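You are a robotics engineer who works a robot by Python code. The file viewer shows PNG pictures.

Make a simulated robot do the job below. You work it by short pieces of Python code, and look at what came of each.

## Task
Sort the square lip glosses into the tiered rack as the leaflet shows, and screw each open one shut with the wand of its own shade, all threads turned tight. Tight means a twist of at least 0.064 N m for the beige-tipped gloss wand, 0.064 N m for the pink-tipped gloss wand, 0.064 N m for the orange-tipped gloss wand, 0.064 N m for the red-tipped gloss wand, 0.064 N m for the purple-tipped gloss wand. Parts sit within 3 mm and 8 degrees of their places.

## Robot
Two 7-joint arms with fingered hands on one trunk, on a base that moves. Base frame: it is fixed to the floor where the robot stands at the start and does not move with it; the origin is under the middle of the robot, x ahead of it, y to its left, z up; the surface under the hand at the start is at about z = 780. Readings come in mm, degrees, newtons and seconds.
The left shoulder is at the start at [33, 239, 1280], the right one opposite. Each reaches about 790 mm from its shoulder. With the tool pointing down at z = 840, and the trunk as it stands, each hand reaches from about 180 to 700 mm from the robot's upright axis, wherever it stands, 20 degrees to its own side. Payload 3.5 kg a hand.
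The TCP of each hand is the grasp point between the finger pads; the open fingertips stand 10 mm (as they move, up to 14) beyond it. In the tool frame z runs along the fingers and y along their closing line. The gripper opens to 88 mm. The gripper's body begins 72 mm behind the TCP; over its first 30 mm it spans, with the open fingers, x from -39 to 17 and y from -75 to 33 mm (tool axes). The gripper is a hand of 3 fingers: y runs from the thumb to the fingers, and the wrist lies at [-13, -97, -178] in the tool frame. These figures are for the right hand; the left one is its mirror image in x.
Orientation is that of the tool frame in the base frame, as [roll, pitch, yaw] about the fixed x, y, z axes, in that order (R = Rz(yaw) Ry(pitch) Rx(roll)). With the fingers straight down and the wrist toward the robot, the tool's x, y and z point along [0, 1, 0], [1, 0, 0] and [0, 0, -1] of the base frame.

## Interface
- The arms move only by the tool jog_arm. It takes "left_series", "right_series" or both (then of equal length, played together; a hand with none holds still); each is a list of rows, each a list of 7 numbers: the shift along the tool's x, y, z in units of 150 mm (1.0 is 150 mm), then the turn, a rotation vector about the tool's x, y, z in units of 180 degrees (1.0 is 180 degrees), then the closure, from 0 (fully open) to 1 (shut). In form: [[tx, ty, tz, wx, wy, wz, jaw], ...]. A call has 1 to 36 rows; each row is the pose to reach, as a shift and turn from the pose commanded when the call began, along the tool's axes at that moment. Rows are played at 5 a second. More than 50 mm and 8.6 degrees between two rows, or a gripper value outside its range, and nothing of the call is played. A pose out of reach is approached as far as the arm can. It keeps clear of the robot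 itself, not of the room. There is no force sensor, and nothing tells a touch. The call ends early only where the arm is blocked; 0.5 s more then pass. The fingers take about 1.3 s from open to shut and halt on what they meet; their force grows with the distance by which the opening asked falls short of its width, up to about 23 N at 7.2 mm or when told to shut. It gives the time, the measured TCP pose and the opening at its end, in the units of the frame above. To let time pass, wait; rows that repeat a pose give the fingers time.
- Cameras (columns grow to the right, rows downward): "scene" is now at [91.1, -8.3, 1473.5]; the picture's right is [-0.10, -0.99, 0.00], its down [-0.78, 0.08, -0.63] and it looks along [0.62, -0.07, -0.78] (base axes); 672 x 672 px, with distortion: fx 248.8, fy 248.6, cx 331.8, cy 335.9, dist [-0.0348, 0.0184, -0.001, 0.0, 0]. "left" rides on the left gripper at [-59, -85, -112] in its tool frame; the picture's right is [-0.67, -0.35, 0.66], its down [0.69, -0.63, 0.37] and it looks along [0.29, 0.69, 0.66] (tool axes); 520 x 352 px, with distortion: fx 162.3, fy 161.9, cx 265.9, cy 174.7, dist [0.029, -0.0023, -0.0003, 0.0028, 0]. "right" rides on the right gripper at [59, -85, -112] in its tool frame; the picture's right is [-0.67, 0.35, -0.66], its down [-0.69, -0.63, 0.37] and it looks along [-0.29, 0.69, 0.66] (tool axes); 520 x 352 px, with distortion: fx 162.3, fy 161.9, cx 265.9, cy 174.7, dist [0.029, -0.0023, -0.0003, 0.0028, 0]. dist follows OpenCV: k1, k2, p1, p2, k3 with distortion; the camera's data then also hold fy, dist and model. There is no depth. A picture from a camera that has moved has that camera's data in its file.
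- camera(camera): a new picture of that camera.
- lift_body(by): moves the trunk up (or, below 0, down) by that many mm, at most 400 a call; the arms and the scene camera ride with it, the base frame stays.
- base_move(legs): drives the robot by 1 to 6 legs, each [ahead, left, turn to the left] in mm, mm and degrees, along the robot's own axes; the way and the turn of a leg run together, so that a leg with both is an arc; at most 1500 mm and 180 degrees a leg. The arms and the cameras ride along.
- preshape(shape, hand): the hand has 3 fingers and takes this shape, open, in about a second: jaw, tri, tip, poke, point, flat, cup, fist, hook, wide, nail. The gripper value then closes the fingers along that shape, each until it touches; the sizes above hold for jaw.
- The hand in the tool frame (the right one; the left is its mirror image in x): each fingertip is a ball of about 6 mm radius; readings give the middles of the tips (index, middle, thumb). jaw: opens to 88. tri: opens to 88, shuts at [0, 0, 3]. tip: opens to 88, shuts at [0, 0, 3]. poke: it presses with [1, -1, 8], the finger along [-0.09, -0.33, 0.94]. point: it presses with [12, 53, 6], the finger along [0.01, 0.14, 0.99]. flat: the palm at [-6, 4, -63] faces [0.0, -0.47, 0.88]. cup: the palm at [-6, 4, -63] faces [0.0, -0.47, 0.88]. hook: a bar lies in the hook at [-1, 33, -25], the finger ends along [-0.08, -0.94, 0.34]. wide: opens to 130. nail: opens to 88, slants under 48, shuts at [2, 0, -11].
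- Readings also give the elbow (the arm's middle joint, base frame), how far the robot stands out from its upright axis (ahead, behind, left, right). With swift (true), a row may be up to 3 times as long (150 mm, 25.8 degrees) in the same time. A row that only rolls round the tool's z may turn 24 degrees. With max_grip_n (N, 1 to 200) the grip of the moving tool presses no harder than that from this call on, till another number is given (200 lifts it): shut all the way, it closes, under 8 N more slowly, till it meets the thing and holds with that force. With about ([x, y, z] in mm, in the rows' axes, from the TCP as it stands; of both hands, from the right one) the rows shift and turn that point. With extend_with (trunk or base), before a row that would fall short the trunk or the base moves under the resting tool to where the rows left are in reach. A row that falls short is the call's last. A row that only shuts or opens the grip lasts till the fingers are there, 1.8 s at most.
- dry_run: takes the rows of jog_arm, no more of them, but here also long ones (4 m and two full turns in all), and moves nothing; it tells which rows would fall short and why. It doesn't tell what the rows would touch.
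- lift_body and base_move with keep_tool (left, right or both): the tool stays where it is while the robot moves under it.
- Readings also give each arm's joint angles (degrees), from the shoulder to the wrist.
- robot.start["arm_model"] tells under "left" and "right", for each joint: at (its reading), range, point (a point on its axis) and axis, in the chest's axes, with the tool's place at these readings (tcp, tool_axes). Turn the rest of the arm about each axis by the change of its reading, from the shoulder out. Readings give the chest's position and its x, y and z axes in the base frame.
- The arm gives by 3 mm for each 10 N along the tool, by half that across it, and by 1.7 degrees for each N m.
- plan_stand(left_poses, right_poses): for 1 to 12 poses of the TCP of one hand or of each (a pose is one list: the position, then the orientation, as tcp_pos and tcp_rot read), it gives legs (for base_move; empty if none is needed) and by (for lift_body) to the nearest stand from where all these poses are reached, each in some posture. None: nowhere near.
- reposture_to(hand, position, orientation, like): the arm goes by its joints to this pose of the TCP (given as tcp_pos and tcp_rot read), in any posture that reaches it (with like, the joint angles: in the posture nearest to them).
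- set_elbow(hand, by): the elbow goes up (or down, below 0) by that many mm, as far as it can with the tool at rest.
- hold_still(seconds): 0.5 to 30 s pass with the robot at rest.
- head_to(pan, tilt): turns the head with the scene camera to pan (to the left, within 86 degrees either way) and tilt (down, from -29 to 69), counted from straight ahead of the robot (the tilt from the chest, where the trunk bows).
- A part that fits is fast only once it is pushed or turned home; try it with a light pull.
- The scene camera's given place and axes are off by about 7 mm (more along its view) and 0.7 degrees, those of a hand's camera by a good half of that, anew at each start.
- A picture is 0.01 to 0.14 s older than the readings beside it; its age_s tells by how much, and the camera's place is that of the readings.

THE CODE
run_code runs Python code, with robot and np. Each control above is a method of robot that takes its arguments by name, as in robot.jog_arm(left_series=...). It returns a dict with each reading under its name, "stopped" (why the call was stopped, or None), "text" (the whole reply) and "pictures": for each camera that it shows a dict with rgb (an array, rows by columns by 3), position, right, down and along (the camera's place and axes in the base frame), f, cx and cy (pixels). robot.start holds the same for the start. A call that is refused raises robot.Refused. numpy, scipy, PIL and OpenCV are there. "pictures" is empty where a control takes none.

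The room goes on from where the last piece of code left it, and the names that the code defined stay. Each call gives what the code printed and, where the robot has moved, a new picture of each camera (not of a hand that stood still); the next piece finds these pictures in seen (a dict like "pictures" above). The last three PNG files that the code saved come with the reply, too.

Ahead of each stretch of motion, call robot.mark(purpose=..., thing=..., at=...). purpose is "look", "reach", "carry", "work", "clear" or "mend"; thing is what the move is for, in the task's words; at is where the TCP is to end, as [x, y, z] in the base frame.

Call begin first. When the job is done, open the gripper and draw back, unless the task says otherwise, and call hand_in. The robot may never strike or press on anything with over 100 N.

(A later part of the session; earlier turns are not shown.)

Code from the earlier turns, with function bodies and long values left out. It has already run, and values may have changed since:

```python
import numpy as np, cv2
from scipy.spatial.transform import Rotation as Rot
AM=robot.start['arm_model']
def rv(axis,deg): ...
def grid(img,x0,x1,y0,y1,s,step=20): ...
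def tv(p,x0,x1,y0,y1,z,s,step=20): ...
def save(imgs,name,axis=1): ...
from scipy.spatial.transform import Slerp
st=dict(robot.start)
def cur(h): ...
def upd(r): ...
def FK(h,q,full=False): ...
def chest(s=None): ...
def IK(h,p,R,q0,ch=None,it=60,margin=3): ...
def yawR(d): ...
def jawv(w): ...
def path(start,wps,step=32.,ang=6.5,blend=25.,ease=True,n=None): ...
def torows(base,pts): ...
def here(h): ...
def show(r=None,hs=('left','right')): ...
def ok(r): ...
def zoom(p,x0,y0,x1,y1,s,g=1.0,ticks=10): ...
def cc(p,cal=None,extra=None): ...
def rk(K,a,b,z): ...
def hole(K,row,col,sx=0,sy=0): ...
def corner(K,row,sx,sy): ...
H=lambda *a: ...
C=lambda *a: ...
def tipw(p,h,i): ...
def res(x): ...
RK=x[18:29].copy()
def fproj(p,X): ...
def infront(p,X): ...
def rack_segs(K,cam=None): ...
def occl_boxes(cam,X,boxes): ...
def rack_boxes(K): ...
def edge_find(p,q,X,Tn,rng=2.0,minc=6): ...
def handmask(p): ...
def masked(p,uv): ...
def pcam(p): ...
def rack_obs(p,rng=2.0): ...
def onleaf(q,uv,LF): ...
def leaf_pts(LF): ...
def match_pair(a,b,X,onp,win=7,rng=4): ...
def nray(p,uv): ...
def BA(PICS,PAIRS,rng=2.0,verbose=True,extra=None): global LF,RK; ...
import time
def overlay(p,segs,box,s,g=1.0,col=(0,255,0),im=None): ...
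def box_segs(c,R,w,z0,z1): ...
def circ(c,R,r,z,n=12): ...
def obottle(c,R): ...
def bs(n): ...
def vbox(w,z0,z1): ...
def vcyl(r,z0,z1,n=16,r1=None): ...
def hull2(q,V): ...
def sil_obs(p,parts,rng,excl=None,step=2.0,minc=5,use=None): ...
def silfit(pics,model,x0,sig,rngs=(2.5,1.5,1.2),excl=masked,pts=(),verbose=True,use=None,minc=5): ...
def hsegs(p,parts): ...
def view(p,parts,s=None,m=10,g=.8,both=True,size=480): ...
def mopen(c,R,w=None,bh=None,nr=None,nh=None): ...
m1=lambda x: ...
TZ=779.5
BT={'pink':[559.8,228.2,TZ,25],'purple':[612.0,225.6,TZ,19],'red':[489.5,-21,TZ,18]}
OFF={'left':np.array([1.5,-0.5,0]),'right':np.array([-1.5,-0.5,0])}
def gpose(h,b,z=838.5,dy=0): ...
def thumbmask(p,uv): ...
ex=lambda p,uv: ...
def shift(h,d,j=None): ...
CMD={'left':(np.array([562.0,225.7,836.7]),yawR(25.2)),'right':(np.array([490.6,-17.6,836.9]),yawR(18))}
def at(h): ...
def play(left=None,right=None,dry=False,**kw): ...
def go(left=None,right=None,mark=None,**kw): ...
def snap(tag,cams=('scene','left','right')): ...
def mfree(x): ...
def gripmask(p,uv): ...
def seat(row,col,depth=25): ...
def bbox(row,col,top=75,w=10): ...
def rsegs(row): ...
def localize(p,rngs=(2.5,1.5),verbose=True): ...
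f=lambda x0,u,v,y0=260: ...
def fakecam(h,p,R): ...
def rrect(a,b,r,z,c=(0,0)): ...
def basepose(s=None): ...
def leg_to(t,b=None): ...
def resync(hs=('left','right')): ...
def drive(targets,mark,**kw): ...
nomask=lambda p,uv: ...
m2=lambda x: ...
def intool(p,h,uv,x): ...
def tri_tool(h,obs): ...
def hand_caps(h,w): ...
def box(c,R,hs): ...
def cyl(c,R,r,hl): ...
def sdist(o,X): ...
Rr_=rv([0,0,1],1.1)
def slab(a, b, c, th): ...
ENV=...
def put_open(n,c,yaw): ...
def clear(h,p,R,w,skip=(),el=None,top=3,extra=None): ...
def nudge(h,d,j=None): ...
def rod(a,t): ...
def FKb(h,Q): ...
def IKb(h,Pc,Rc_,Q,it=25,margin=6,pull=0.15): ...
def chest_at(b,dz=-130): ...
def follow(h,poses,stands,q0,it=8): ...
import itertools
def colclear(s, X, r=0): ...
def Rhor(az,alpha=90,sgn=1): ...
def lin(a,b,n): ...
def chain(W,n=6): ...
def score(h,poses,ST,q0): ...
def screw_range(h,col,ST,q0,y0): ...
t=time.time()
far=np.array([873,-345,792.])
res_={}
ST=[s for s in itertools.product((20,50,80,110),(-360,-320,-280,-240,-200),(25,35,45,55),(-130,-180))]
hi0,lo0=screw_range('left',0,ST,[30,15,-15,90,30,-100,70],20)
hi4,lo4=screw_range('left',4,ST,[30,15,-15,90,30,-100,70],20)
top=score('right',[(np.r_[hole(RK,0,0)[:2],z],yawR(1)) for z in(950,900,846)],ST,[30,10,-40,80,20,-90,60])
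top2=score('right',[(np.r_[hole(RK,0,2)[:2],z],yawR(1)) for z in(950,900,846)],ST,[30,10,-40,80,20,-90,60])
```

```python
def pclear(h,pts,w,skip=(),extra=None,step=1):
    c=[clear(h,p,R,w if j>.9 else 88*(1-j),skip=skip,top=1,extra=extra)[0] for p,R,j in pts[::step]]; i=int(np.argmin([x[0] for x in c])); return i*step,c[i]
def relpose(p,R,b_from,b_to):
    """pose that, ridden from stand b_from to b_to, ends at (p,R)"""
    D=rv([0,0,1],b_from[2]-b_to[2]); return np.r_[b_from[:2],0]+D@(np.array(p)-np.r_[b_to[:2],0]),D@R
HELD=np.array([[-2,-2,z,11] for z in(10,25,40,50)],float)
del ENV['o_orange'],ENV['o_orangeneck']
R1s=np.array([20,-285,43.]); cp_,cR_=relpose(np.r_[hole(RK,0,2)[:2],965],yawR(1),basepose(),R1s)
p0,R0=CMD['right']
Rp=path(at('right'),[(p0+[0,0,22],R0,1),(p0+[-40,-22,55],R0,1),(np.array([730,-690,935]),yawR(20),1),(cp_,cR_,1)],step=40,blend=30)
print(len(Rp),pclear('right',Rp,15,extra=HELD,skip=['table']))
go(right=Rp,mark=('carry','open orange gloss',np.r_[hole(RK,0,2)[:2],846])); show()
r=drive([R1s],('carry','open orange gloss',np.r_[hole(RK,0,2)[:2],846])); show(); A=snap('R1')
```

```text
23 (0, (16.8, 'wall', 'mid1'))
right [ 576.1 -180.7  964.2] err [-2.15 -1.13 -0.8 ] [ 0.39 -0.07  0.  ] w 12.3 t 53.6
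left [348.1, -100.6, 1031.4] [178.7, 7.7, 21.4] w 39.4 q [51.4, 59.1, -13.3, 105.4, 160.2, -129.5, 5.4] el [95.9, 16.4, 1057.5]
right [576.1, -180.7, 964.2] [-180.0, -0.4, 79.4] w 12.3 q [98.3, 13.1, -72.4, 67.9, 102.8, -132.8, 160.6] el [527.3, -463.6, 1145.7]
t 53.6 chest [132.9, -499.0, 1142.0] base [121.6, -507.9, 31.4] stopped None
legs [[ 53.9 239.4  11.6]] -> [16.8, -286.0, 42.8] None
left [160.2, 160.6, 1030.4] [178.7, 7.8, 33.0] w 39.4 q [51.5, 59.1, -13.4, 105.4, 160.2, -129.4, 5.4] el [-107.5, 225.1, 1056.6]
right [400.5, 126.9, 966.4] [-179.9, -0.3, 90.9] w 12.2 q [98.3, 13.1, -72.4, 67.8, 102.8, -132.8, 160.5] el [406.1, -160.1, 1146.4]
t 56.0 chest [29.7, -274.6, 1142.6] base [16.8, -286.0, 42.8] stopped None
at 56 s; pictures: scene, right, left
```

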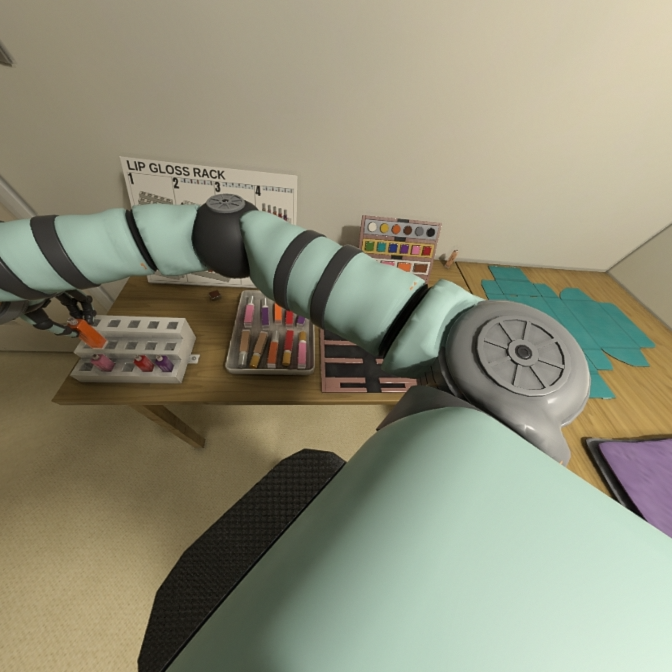

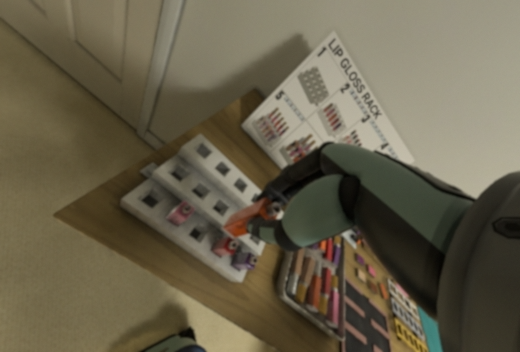

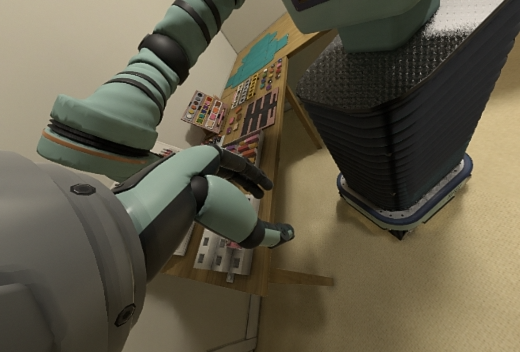

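```python
r16=A['right']; r16['boxes']=[bbox(0,1),bbox(0,3),bbox(0,4)]; localize(r16)
p,R=cur('right'); x=silfit([r16],mfree,np.r_[p+R@np.array([-2,-3,58.4]),0,0,0],[3,3,.5,2.5,2.5,3],excl=gripmask); ft=R.T@(x[:3]-p); print('in tool',ft,st['right_fingertips']); save(view(r16,mfree(x),m=20),'a.png')
Rt=yawR(RK[2]); tgt=np.r_[hole(RK,0,2)[:2],RK[5]+8]-Rt@ft
Rp=path(at('right'),[(tgt+[0,0,10],Rt,1)],step=25)+[(tgt+[0,0,3],Rt,1),(tgt,Rt,1)]
go(right=Rp,mark=('carry','open orange gloss')); A=snap('orangeover',('right','scene')); r17=A['right']
def hover_check(h,p,row,col,ft,filled,sig=[2,2,.5,2,2,2]):
    p['boxes']=[bbox(*f) for f in filled]+[(np.r_[hole(RK,row,col)[:2],hole(RK,row,col)[2]+45],np.eye(3),np.array([11,11,38.]))]; localize(p)
    T,R=cur(h); x=silfit([p],mfree,np.r_[T+R@ft,0,0,RK[2]],sig,excl=gripmask); d=x[:3]-hole(RK,row,col); print('foot-hole',d,'in tool',R.T@(x[:3]-T))
    bx=(170,140,300,270) if h=='right' else (232,140,362,270); save([overlay(p,hsegs(p,mfree(x))+rsegs(row),bx,5,.7),zoom(p,*bx,5,.7)],'b.png'); return d
d=hover_check('right',r17,0,2,ft,[(0,1),(0,3),(0,4)])
```

```text
loc right [-1.95  0.14  0.9   0.02 -0.07 -0.12] 93 0.74
[395.32 123.76 907.91  -1.81   1.85  -3.31] sd [0.33 0.32 0.52 0.58 0.56 2.12] n [35] rms 0.58
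in tool [-3.36 -5.12 58.48] [[3.9, 8.8, 2.5], [-10.2, 9.9, 2.6], [-1.3, -15.9, 2.1]]
right [405.1 133.7 878.7] err [-1.24  1.69 -1.55] [-0.    0.    0.48] w 12.2 t 57.8
loc right [-0.53 -1.36 -0.13  0.15 -0.05 -0.13] 75 0.71
[401.49 129.23 820.18  -2.02  -0.76   0.64] sd [0.44 0.44 0.49 0.54 0.59 1.96] n [20] rms 0.5
foot-hole [0.21 0.68 6.41] in tool [-4.37 -3.73 58.52]
at 58 s; pictures: scene, right, a.png, b.png
```

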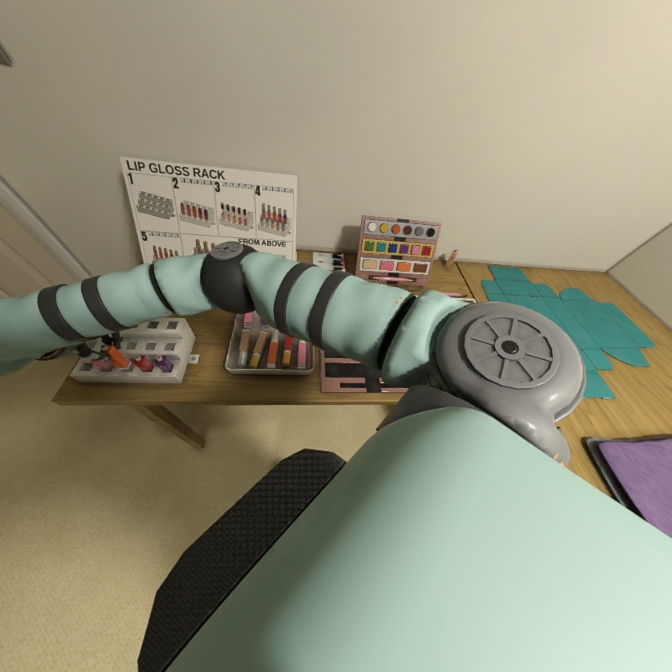

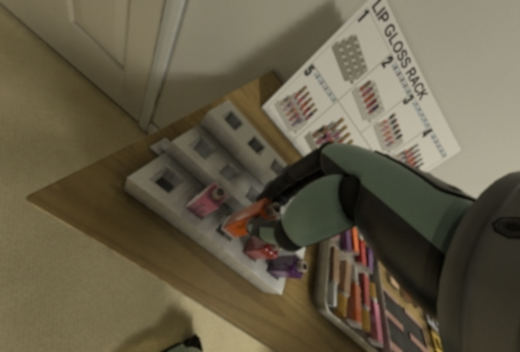

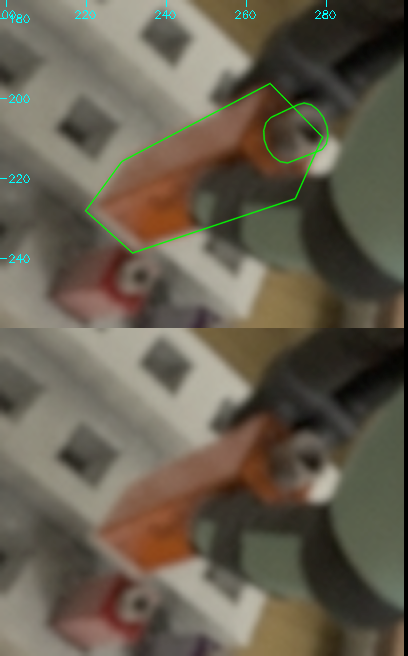

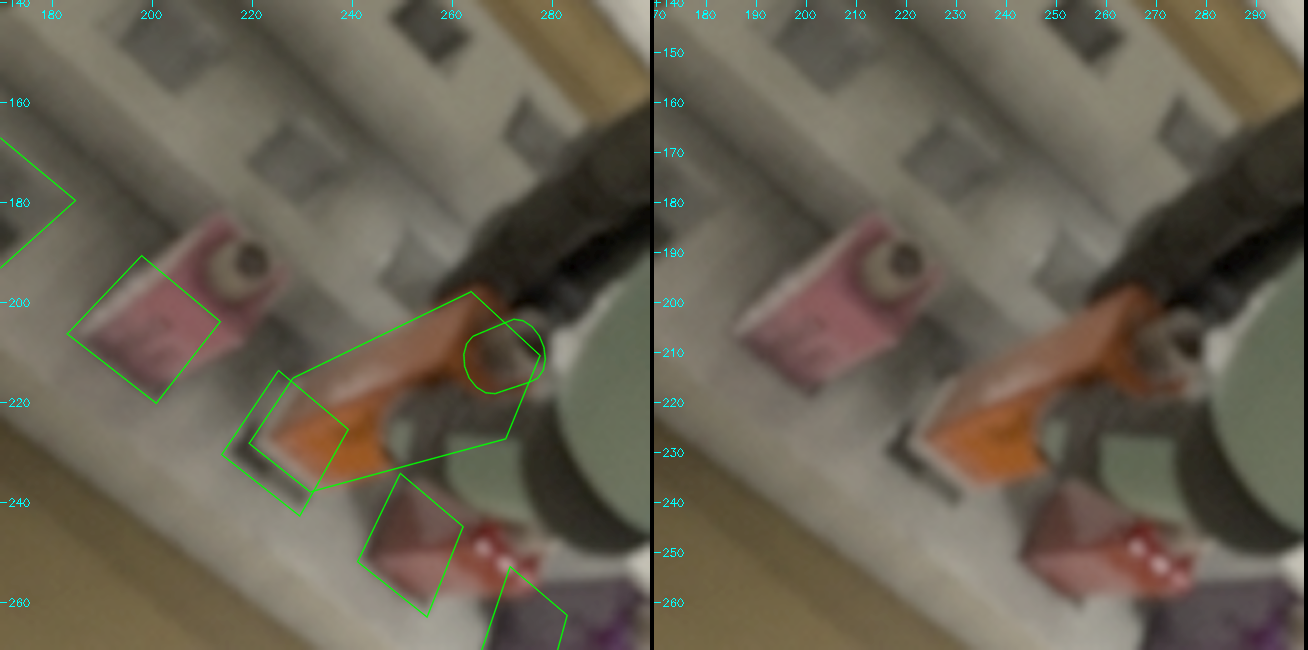

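```python
p1,R1_=CMD['right']; dd=np.array([-0.2,-0.4,0])
go(right=[(p1+dd+[0,0,-z],R1_,1) for z in(2,6,12,19,26,29.5,30.5)],mark=('carry','open orange gloss')); r18=snap('orangein',('right',))['right']; print(st['right_fingertips'])
r18['boxes']=[bbox(0,c) for c in(1,2,3,4)]; localize(r18)
bx=(170,140,300,270); save([overlay(r18,hsegs(r18,mopen(seat(0,2),Rr_))+rsegs(0),bx,5,.7),zoom(r18,*bx,5,.7)],'a.png')
# beige grasp candidates
put_open('o_beige',BT['beige'][:3],BT['beige'][3]); put_open('o_orange',seat(0,2),1.1)
for yaw in(BT['beige'][3],BT['beige'][3]+90):
  for tx,ty in((0,0),(10,0),(0,-10),(0,10),(8,8),(8,-8)):
    R=yawR(yaw)@rv([0,1,0],ty)@rv([1,0,0],-tx); p=np.r_[BT['beige'][:2],838]-R@OFF['right']
    sc=score('right',[(p+[0,0,80],R),(p,R)],[(121,-508,31),(130,-480,20),(120,-450,30)],[23,75,-2,76,103,-73,3])
    print(round(yaw),tx,ty,R[:,2],clear('right',p,R,30,skip=['o_beige'],top=1),sc[0].round(1),sc[1].round())
```

```text
right [406.5 130.6 849. ] err [ 0.36 -1.01 -0.75] [ 0.   -0.1   0.28] w 12.6 t 59.4
[[5.5, 9.2, 3.0], [-9.9, 11.5, 3.5], [-2.3, -16.2, 2.4]]
loc right [-0.92 -0.01  1.23  0.02 -0.05 -0.1 ] 64 0.65
-41 0 0 [ 0.  0. -1.] [(-9.2, 'palette', 'cam')] [0. 0. 0.] [53. 43. 49.]
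-41 10 0 [ 0.13 -0.11 -0.98] [(-14.0, 'palette', 'cam')] [0. 0. 0.] [56. 50. 56.]
-41 0 -10 [-0.11 -0.13 -0.98] [(-13.0, 'palette', 'cam')] [0. 0. 0.] [46. 33. 42.]
-41 0 10 [ 0.11  0.13 -0.98] [(4.8, 'wall', 'idx1')] [0. 0. 0.] [59. 50. 54.]
-41 8 8 [ 0.2   0.01 -0.98] [(2.3, 'palette', 'cam')] [0. 0. 0.] [60. 54. 59.]
-41 8 -8 [ 0.01 -0.2  -0.98] [(-21.6, 'palette', 'cam')] [0. 0. 0.] [51. 43. 50.]
49 0 0 [ 0.  0. -1.] [(2.7, 'wall', 'mid1')] [0. 0. 0.] [28.  4.  4.]
49 10 0 [ 0.11  0.13 -0.98] [(6.4, 'wall', 'mid1')] [0. 0. 0.] [32. 14. 11.]
49 0 -10 [ 0.13 -0.11 -0.98] [(6.5, 'wall', 'mid1')] [0. 0. 0.] [43. 31. 32.]
49 0 10 [-0.13  0.11 -0.98] [(-0.9, 'wall', 'mid1')] [ 3.1 19.8 22.2] [-2.  2.  7.]
49 8 8 [-0.01  0.2  -0.98] [(2.2, 'wall', 'mid1')] [ 0.  10.5 12.2] [14. -0. -4.]
49 8 -8 [ 0.2   0.01 -0.98] [(9.2, 'wall', 'mid1')] [0. 0. 0.] [42. 30. 29.]
at 59 s; pictures: scene, right, a.png
```

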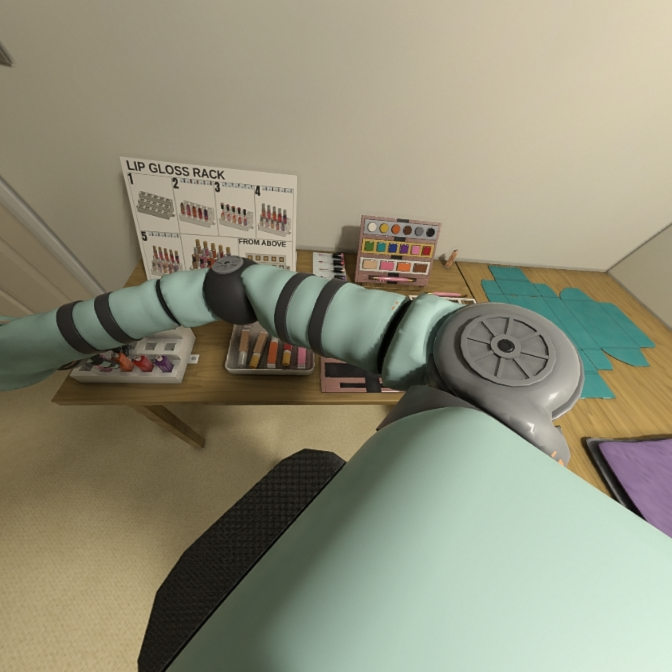

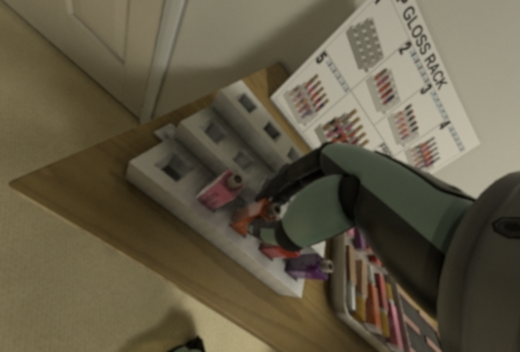

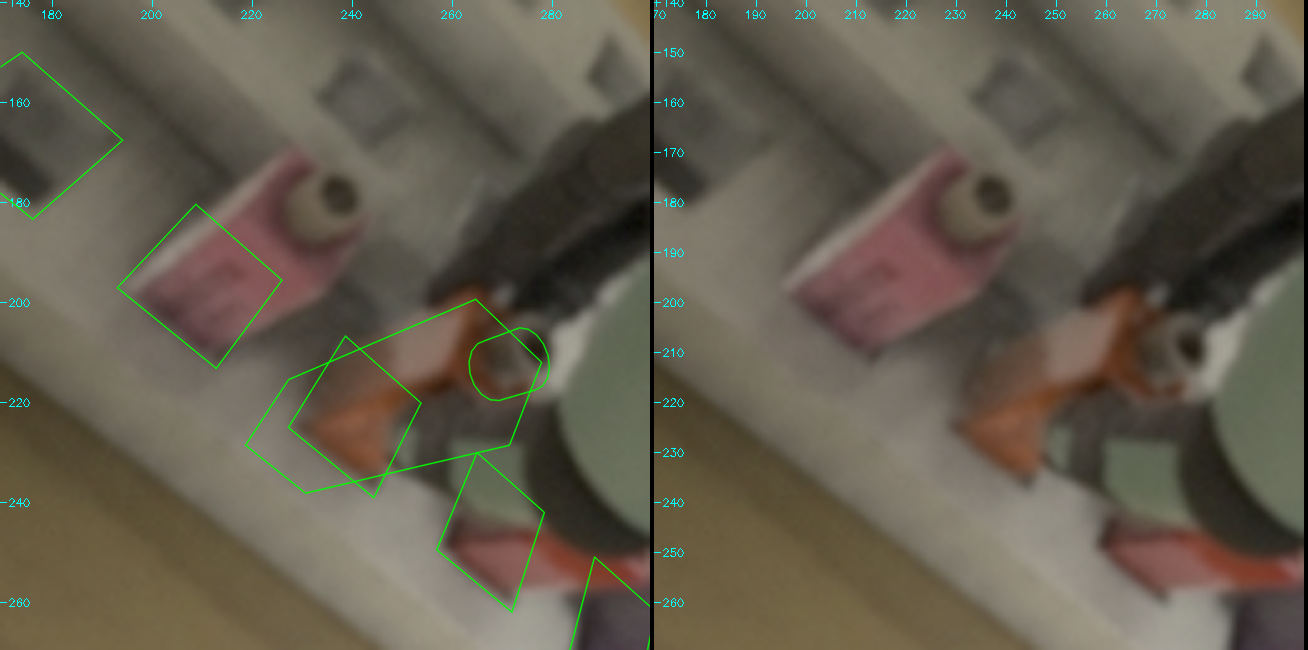

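```python
p1,R1_=CMD['right']
go(right=[(p1,R1_,jawv(26))],mark=('clear','open orange gloss'))
Cs=np.array([118,-500,31.]); Rg=yawR(BT['beige'][3]+90)@rv([0,1,0],-18)
cp_,cR_=relpose([745,-760,945],Rg,basepose(),Cs); print(cp_)
Rp=path(at('right'),[(p1+[0,0,75],R1_,jawv(28)),(np.array([520,-100,960]),yawR(30),jawv(32)),(cp_,cR_,jawv(32))],step=42,blend=40)
print(len(Rp),pclear('right',Rp[3:],30))
b0=basepose(); print([clear('right',*relpose(cp_,cR_,b0+(Cs-b0)*t,b0),32,top=1) for t in(0,.3,.6,1)])
go(right=Rp,mark=('reach','open beige gloss',np.r_[BT['beige'][:2],838])); show(hs=['right'])
r=drive([Cs],('reach','open beige gloss',np.r_[BT['beige'][:2],838]))
g=np.r_[BT['beige'][:2],837.5]-Rg@OFF['right']
Rp=path(at('right'),[(g+[-8,0,45],Rg,jawv(30))],step=28)
print(pclear('right',Rp,30)); go(right=Rp,mark=('reach','open beige gloss',g)); A=snap('overbeige'); r19=A['right']
x=silfit([r19],m2,BT['beige'],[3,3,.2,3],excl=thumbmask); save(view(r19,m2(x),m=25),'a.png')
```

```text
right [406.7 130.8 849. ] err [ 0.56 -0.81 -0.75] [ 0.   -0.1   0.28] w 25.5 t 60.6
[ 683.82 -412.49  945.  ]
22 (0, (44.2, 'o_orangeneck', 'th0'))
[[(108.8, 'palette', 'mid0')], [(91.0, 'palette', 'mid0')], [(75.5, 'palette', 'mid0')], [(102.5, 'palette', 'idx1')]]
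right [ 683.5 -410.   943. ] err [-0.32  2.49 -2.  ] [ 0.31  0.17 -0.23] w 32.2 t 66.1
right [683.5, -410.0, 943.0] [179.8, 17.7, 150.3] w 32.2 q [35.0, 123.4, -61.0, 112.8, 101.5, -14.0, -6.4] el [412.1, -611.5, 1283.3]
t 66.1 chest [30.2, -276.5, 1142.8] base [16.9, -286.2, 42.8] stopped None
legs [[ -47.6 -232.1  -11.8]] -> [116.5, -502.5, 31.3] None
(6, (17.7, 'wall', 'mid1'))
right [ 870.  -765.   881.7] err [-1.97  3.25 -0.34] [0.14 0.01 0.24] w 30.9 t 70.2
[ 880.26 -769.28  779.14  -40.98] sd [0.31 0.11 0.21 1.85] n [48] rms 0.44
at 70 s; pictures: scene, right, left, a.png
```

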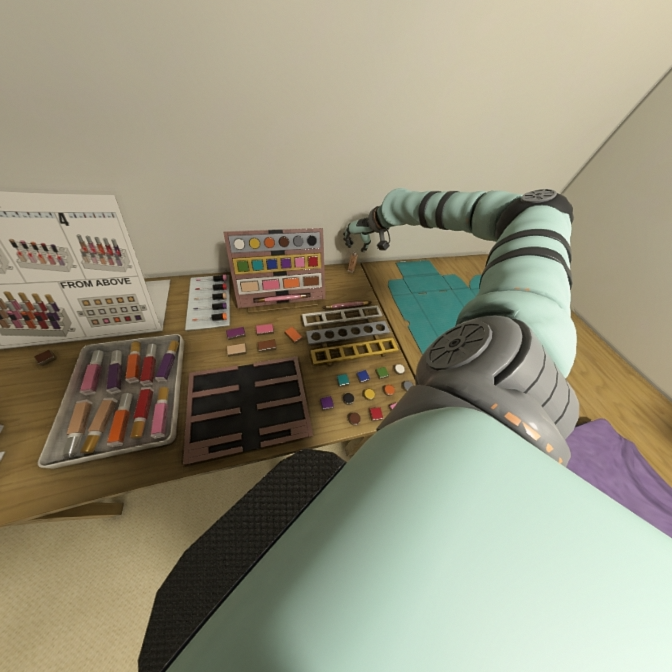

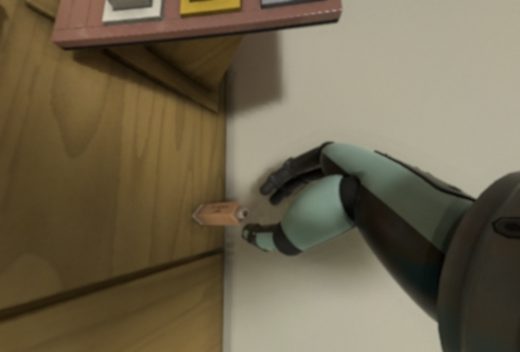

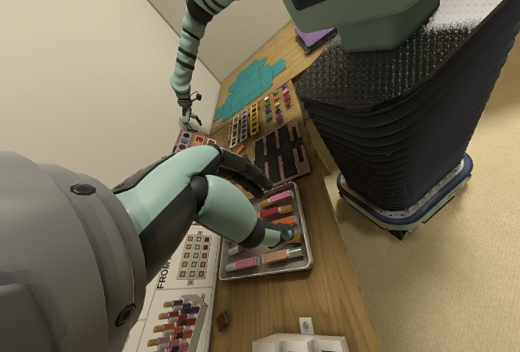

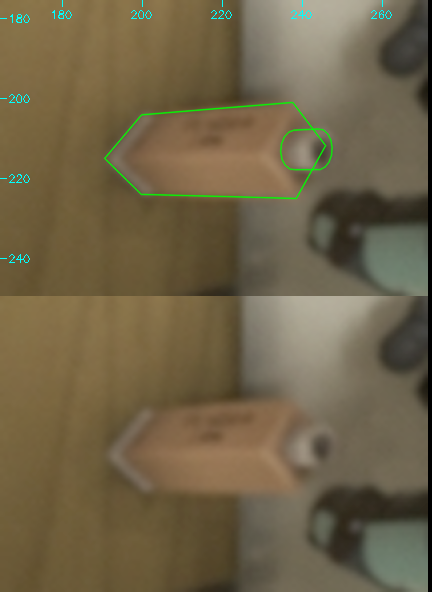

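```python
BT['beige']=[880.5,-769.4,TZ,-41]
g=np.r_[BT['beige'][:2],834.5]-Rg@np.array([-1.5,-0.5,3])+[0.5,-1,0]
Rp=[(g+d,Rg,jawv(30)) for d in([-5,0,38],[-2,0,27],[0,0,15],[0,0,6],[0,0,1.5],[0,0,0])]
print(pclear('right',Rp,30),pclear('right',Rp,30,skip=['o_']))
go(right=Rp,mark=('reach','open beige gloss')); r20=snap('atbeige',('right',))['right']
x=silfit([r20],m2,BT['beige'],[3,3,.2,3],excl=thumbmask); p,R=cur('right'); print('in tool',R.T@(np.r_[x[:2],834.5]-p)); save(view(r20,m2(x),m=25),'a.png')
```

```text
(3, (6.3, 'o_beige', 'th0')) (2, (10.1, 'wall', 'mid1'))
right [ 879.2 -767.1  837.9] err [-0.36  1.37  1.01] [ 0.07 -0.06  0.14] w 31.0 t 71.5
[ 880.11 -769.    779.55  -40.79] sd [0.3  0.11 0.21 1.83] n [41] rms 0.47
in tool [-0.79 -0.84  3.83]
at 71 s; pictures: scene, right, a.png
```

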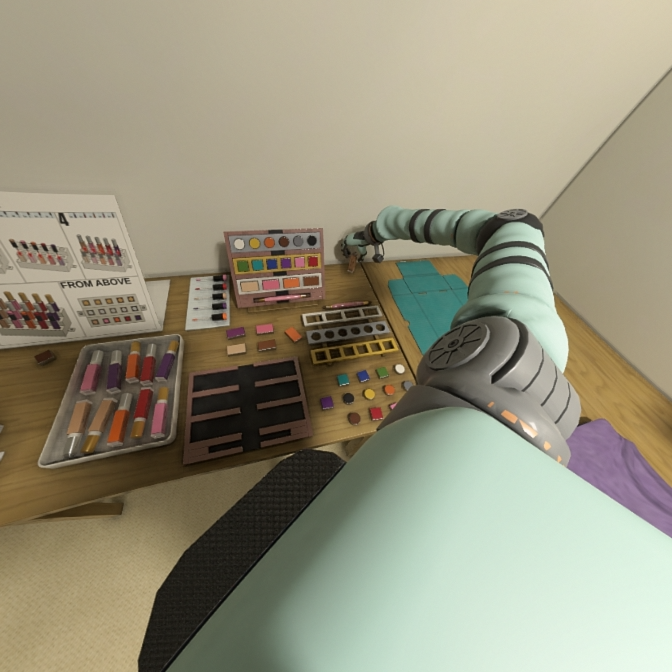

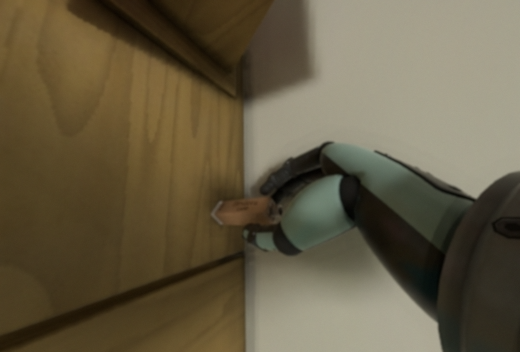

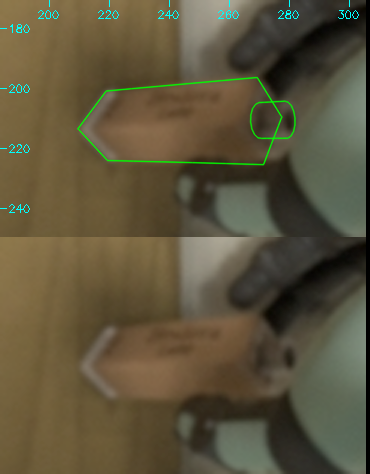

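```python
a=nudge('right',[0.4,0,0],jawv(24))
go(right=[a,a[:2]+(1.,)],mark=('reach','open beige gloss')); print(st['right_fingertips'])
p,R=cur('right'); Rb_t=R.T@rv([0,0,1],BT['beige'][3]); ft=R.T@(np.array([880.1,-769,TZ])-p)   # bottle frame in the tool
del ENV['o_beige'],ENV['o_beigeneck']
Ws=np.array([50,-300,43.]); Rt=Rr_@Rb_t.T; tgt=np.r_[hole(RK,0,0)[:2],RK[5]+8]-Rt@ft
sc=score('right',[(tgt+[0,0,85],Rt),(tgt,Rt),(tgt-[0,0,33],Rt)],[tuple(Ws)],st['right_joint angles']); print(sc[:4],sc[4][:,0].round())
print(clear('right',tgt-[0,0,33],Rt,25,skip=['table']))
HB=np.array([list(ft+Rb_t@[0,0,z])+[11] for z in(8,20,35,50)])
cp_,cR_=relpose(tgt+[0,-30,85],Rt,basepose(),Ws); p0,R0=CMD['right']; print(cp_)
Rp=path(at('right'),[(p0+[-3,0,25],R0,1),(p0+[-60,0,65],R0,1),(np.array([690,-700,945]),Slerp([0,1],Rot.from_matrix([R0,cR_]))(.3).as_matrix(),1),(cp_,cR_,1)],step=42,blend=30)
print(len(Rp),pclear('right',Rp,15,extra=HB,skip=['table']),play(right=Rp,dry=True))
```

```text
right [ 878.6 -767.1  836.3] err [-0.67  1.12 -0.47] [ 0.07 -0.06  0.04] w 14.4 t 73.0
[[4.9, 12.7, 3.8], [-9.0, 13.7, 3.1], [-0.1, -12.5, 2.4]]
(array([0.]), array([34.62]), array([183.96]), array([1054.43])) [[ 90.   7. -57.  58.  67. -80.  37.]
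 [ 84.   4. -63.  54.  59. -68.  36.]
 [ 82.   2. -67.  50.  57. -63.  35.]]
[(1.8, 'o_pink', 'th0'), (5.1, 'o_pinkneck', 'th1'), (11.0, 'tier1', 'mid0')]
[ 553.65 -103.66  963.57]
27 (0, (14.5, 'wall', 'mid1')) True
at 73 s; pictures: scene, right
```

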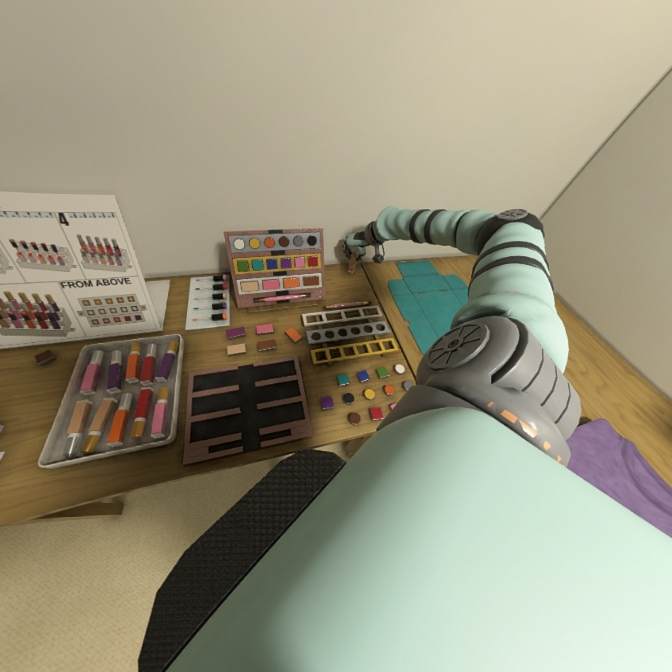

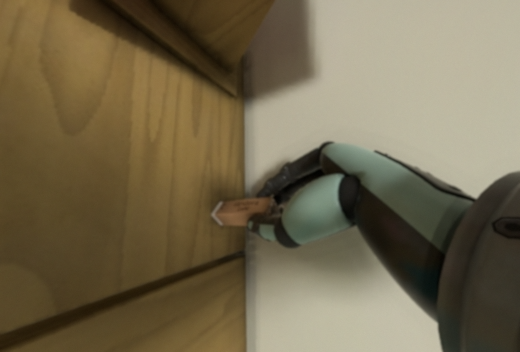

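```python
go(right=Rp,mark=('carry','open beige gloss',tgt))
r=drive([Ws],('carry','open beige gloss',tgt))
r=upd(robot.head_to(pan=-25,tilt=49))
Rp=path(at('right'),[(tgt+[0,0,35],Rt,1),(tgt+[0,0,10],Rt,1)],step=25)+[(tgt+[0,0,3],Rt,1),(tgt,Rt,1)]
go(right=Rp,mark=('carry','open beige gloss')); A=snap('beigeover'); r21=A['right']; show()
d=hover_check('right',r21,0,0,ft,[(0,1),(0,2),(0,3),(0,4)])
```

```text
right [ 552.9 -102.5  961.9] err [-0.75  1.16 -1.67] [-0.13 -0.18 -0.03] w 13.8 t 79.5
legs [[ 69.4 201.7  11.7]] -> [54.5, -303.0, 43.2] None
right [398.6 207.3 878.9] err [ 1.28 -1.72  0.33] [-0.1   0.2  -0.23] w 13.1 t 85.1
left [195.2, 146.3, 1031.3] [178.7, 7.7, 33.1] w 39.4 q [51.3, 59.1, -13.4, 105.3, 160.1, -129.4, 5.1] el [-75.4, 206.9, 1059.3]
right [398.6, 207.3, 878.9] [180.0, 17.8, -179.3] w 13.1 q [85.2, 5.6, -66.4, 56.5, 61.1, -68.9, 39.6] el [420.4, -172.4, 1071.6]
t 85.1 chest [64.0, -288.5, 1142.2] base [54.6, -303.2, 43.2] stopped None
loc right [-0.29 -0.42  0.25  0.06 -0.06 -0.02] 57 0.8
[400.02 206.54 823.81  -1.52  -0.59  -0.05] sd [0.87 0.65 1.49 1.29 1.   1.78] n [33] rms 0.68
foot-hole [ 0.31 -2.08 10.04] in tool [15.5  -0.78 52.88]
at 85 s; pictures: scene, right, left, b.png
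```

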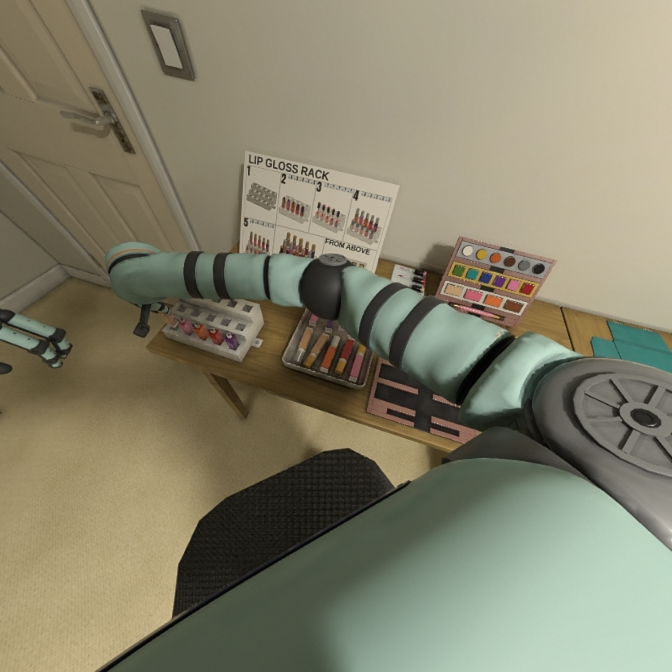

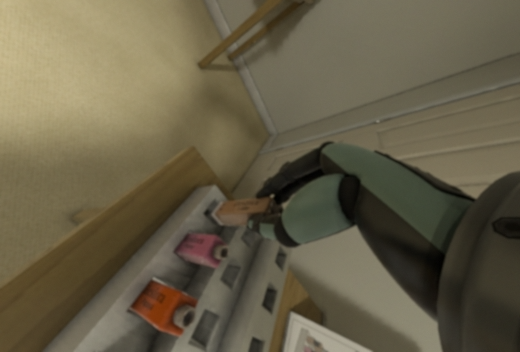

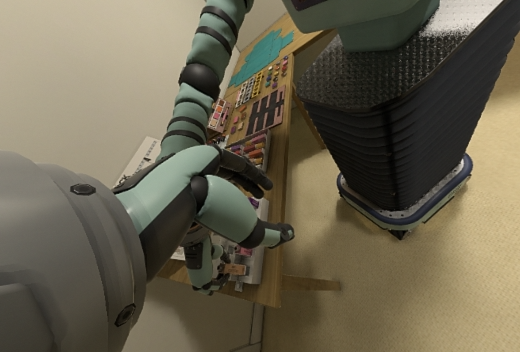

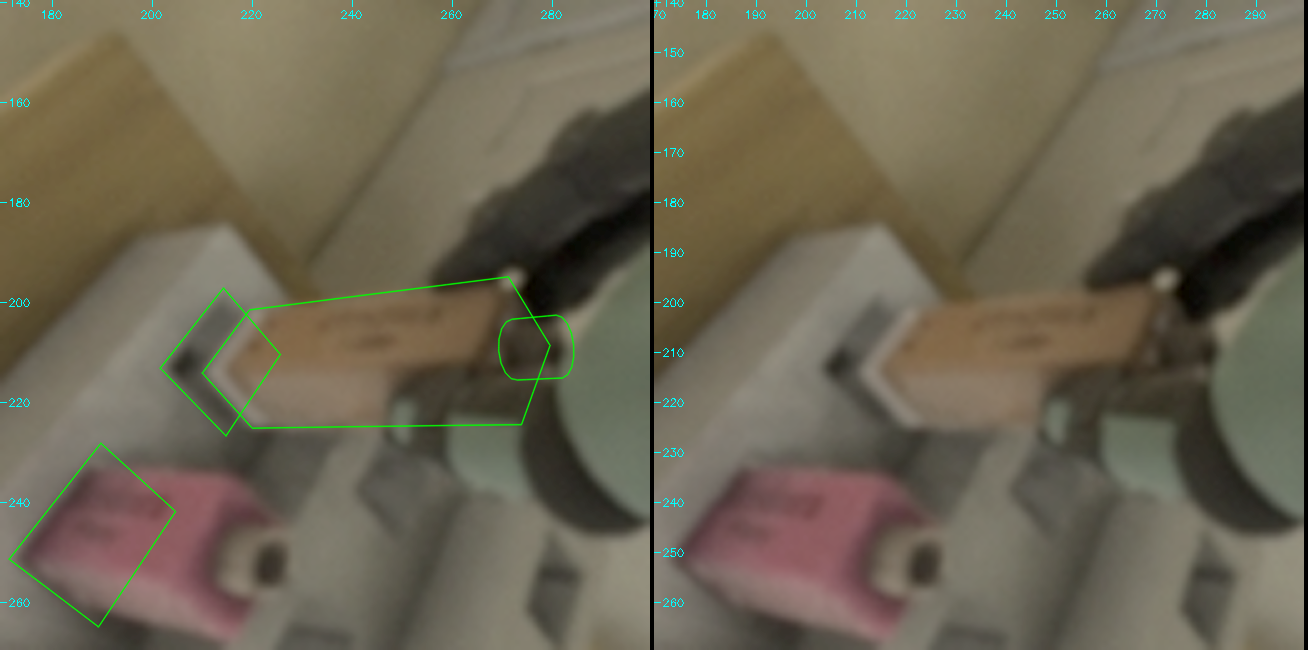

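```python
l21=A['left']; l21['boxes']=r21['boxes']; localize(l21)
p,R=cur('right'); print(p+R@ft)
x=silfit([r21,l21],mfree,np.r_[p+R@ft,0,0,RK[2]],[2,2,.5,1.5,1.5,2],excl=lambda p,uv:gripmask(p,uv) if p['cam']=='right' else uv[:,0]<222,rngs=(2,1.5)); print(x[:3]-hole(RK,0,0))
save([view(r21,mfree(x)),view(l21,mfree(x),m=18)],'a.png')
```

```text
loc left [ 0.25  0.16 -0.03 -0.04  0.06 -0.04] 12 0.79
[400.79 206.79 822.09]
[400.   206.66 823.78  -0.82  -0.64  -1.36] sd [0.42 0.32 0.61 0.55 0.92 1.76] n [36, 19] rms 0.87
[ 0.29 -1.96 10.01]
at 85 s; pictures: a.png
```

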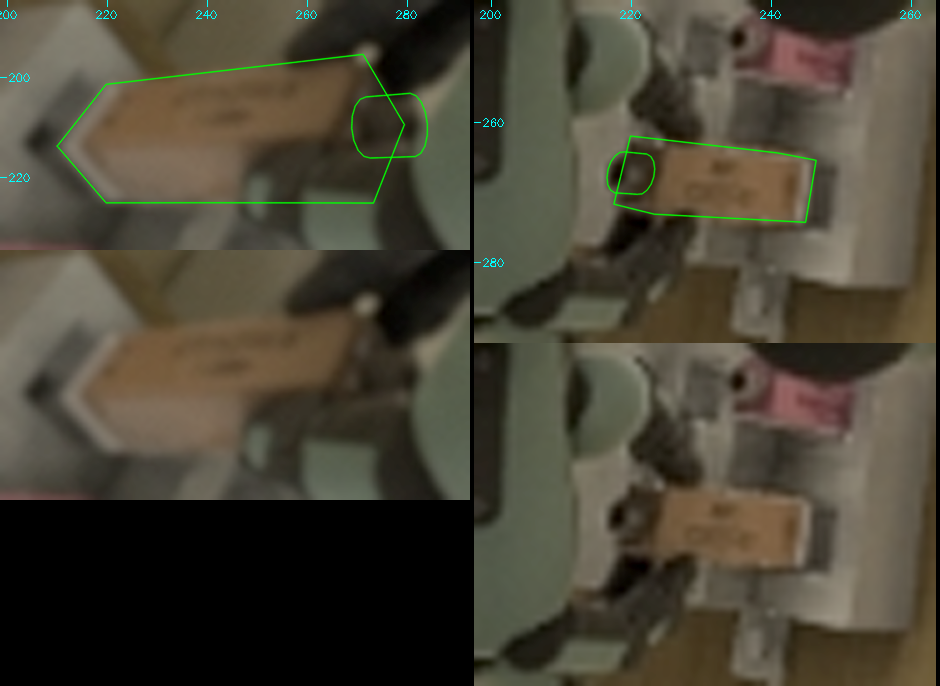

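```python
p1,R1_=CMD['right']; dd=np.array([-0.4,1.4,0])
go(right=[(p1+dd+[0,0,-z],R1_,1) for z in(2,6,12,20,27,31.5,33)],mark=('carry','open beige gloss')); A=snap('beigein',('right','left')); r22,l22=A['right'],A['left']; print(st['right_fingertips'])
for p in(r22,l22): p['boxes']=[bbox(0,c) for c in range(5)]; localize(p)
save([view(r22,mopen(seat(0,0),Rr_)),view(l22,mopen(seat(0,0),Rr_)+mopen(seat(0,1),Rr_),m=18)],'a.png'); put_open('o_beige',seat(0,0),1.1)
```

```text
right [398.8 210.  846.2] err [ 1.88 -0.42  0.63] [-0.1   0.3  -0.23] w 13.1 t 86.8
[[5.9, 11.2, 2.8], [-9.3, 13.0, 2.5], [1.3, -12.5, 2.4]]
loc right [-1.6  -0.94  0.29  0.04 -0.04  0.02] 45 0.76
loc left [ 0.42  0.23 -0.01 -0.06  0.13 -0.06] 11 0.87
at 87 s; pictures: scene, right, a.png
```

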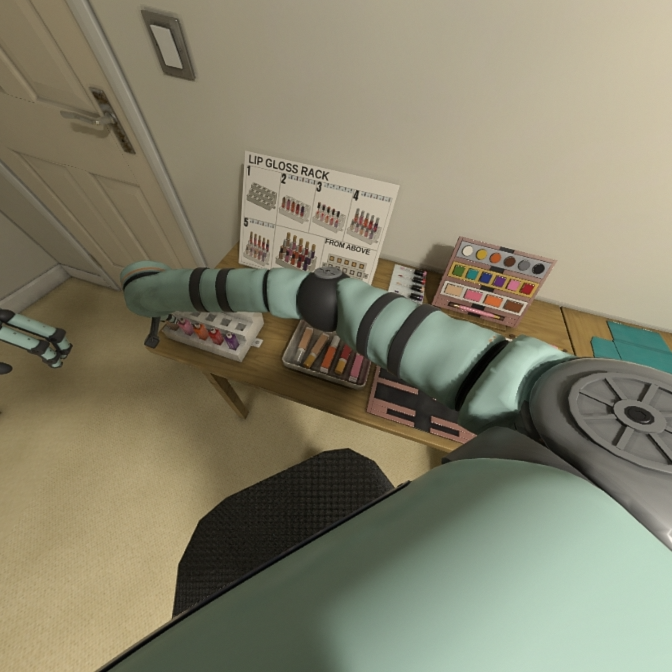

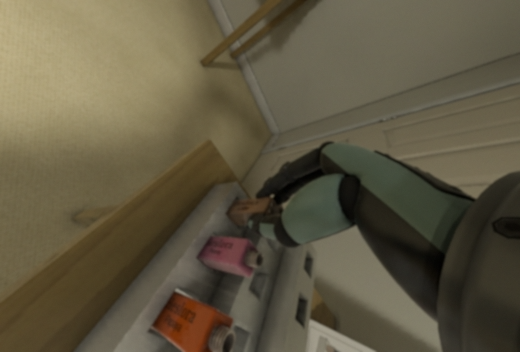

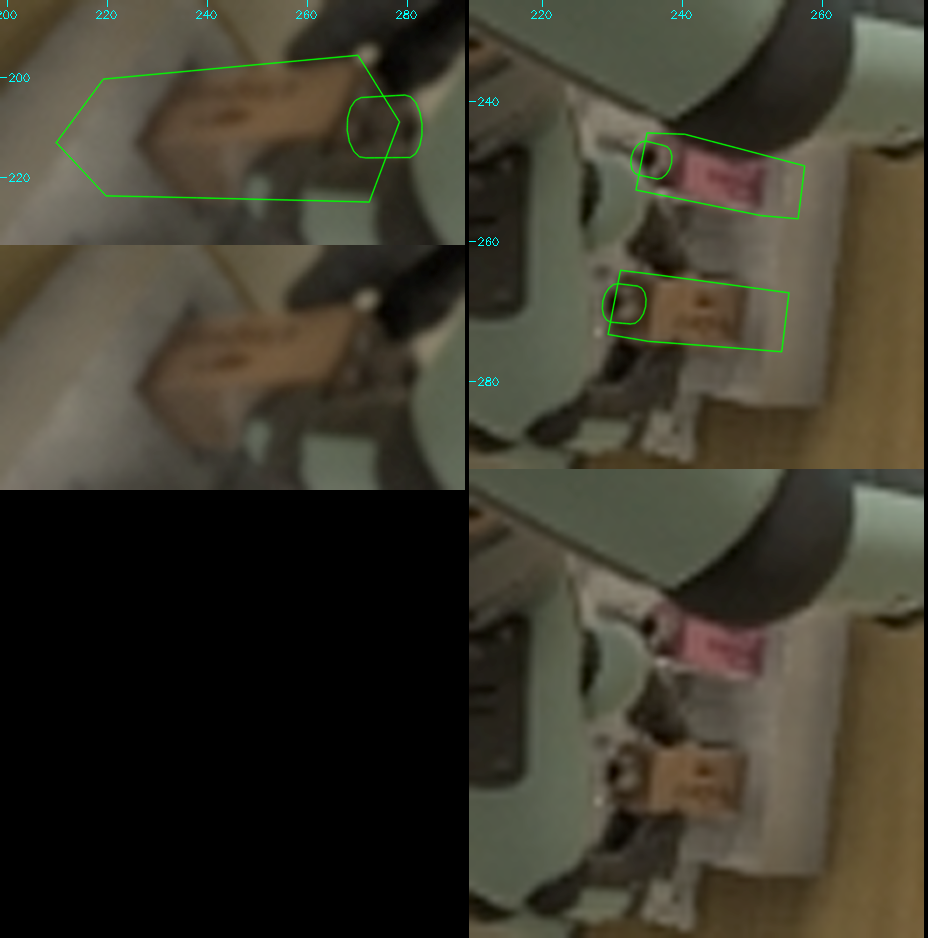

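```python
p1,R1_=CMD['right']
go(right=[(p1,R1_,jawv(22.5))],mark=('clear','open beige gloss'))
hov=np.array([716,-344,850.])
Rp=path(at('right'),[(p1+[0,0,70],R1_,jawv(23)),(np.array([560,-150,950]),yawR(35),jawv(28)),(hov+[-15,0,50],yawR(3),jawv(28)),(hov,yawR(1),jawv(28))],step=42,blend=35)
print(len(Rp),pclear('right',Rp[2:],28))
go(right=Rp,mark=('reach','orange-tipped gloss wand',[718,-344,792])); show(hs=['right']); A=snap('overw1'); r23,l23,s23=A['right'],A['left'],A['scene']
save(zoom(r23,160,130,310,270,9,.8),'a.png'); save(zoom(l23,205,195,285,295,10,.7),'b.png')
```

```text
right [398.6 208.2 846.2] err [ 1.68 -2.22  0.63] [-0.1   0.3  -0.23] w 19.7 t 88.0
24 (0, (15.1, 'o_beigeneck', 'th0'))
right [ 717.4 -344.5  847.2] err [ 1.4 -0.5 -2.8] [0.19 0.3  0.2 ] w 25.4 t 93.7
right [717.4, -344.5, 847.2] [-179.7, -0.2, 91.2] w 25.4 q [35.3, 94.1, -50.8, 111.7, 62.6, -69.1, 111.5] el [517.8, -597.3, 1153.1]
t 93.7 chest [66.9, -290.9, 1141.8] base [54.6, -303.2, 43.2] stopped None
at 94 s; pictures: scene, right, a.png, b.png
```

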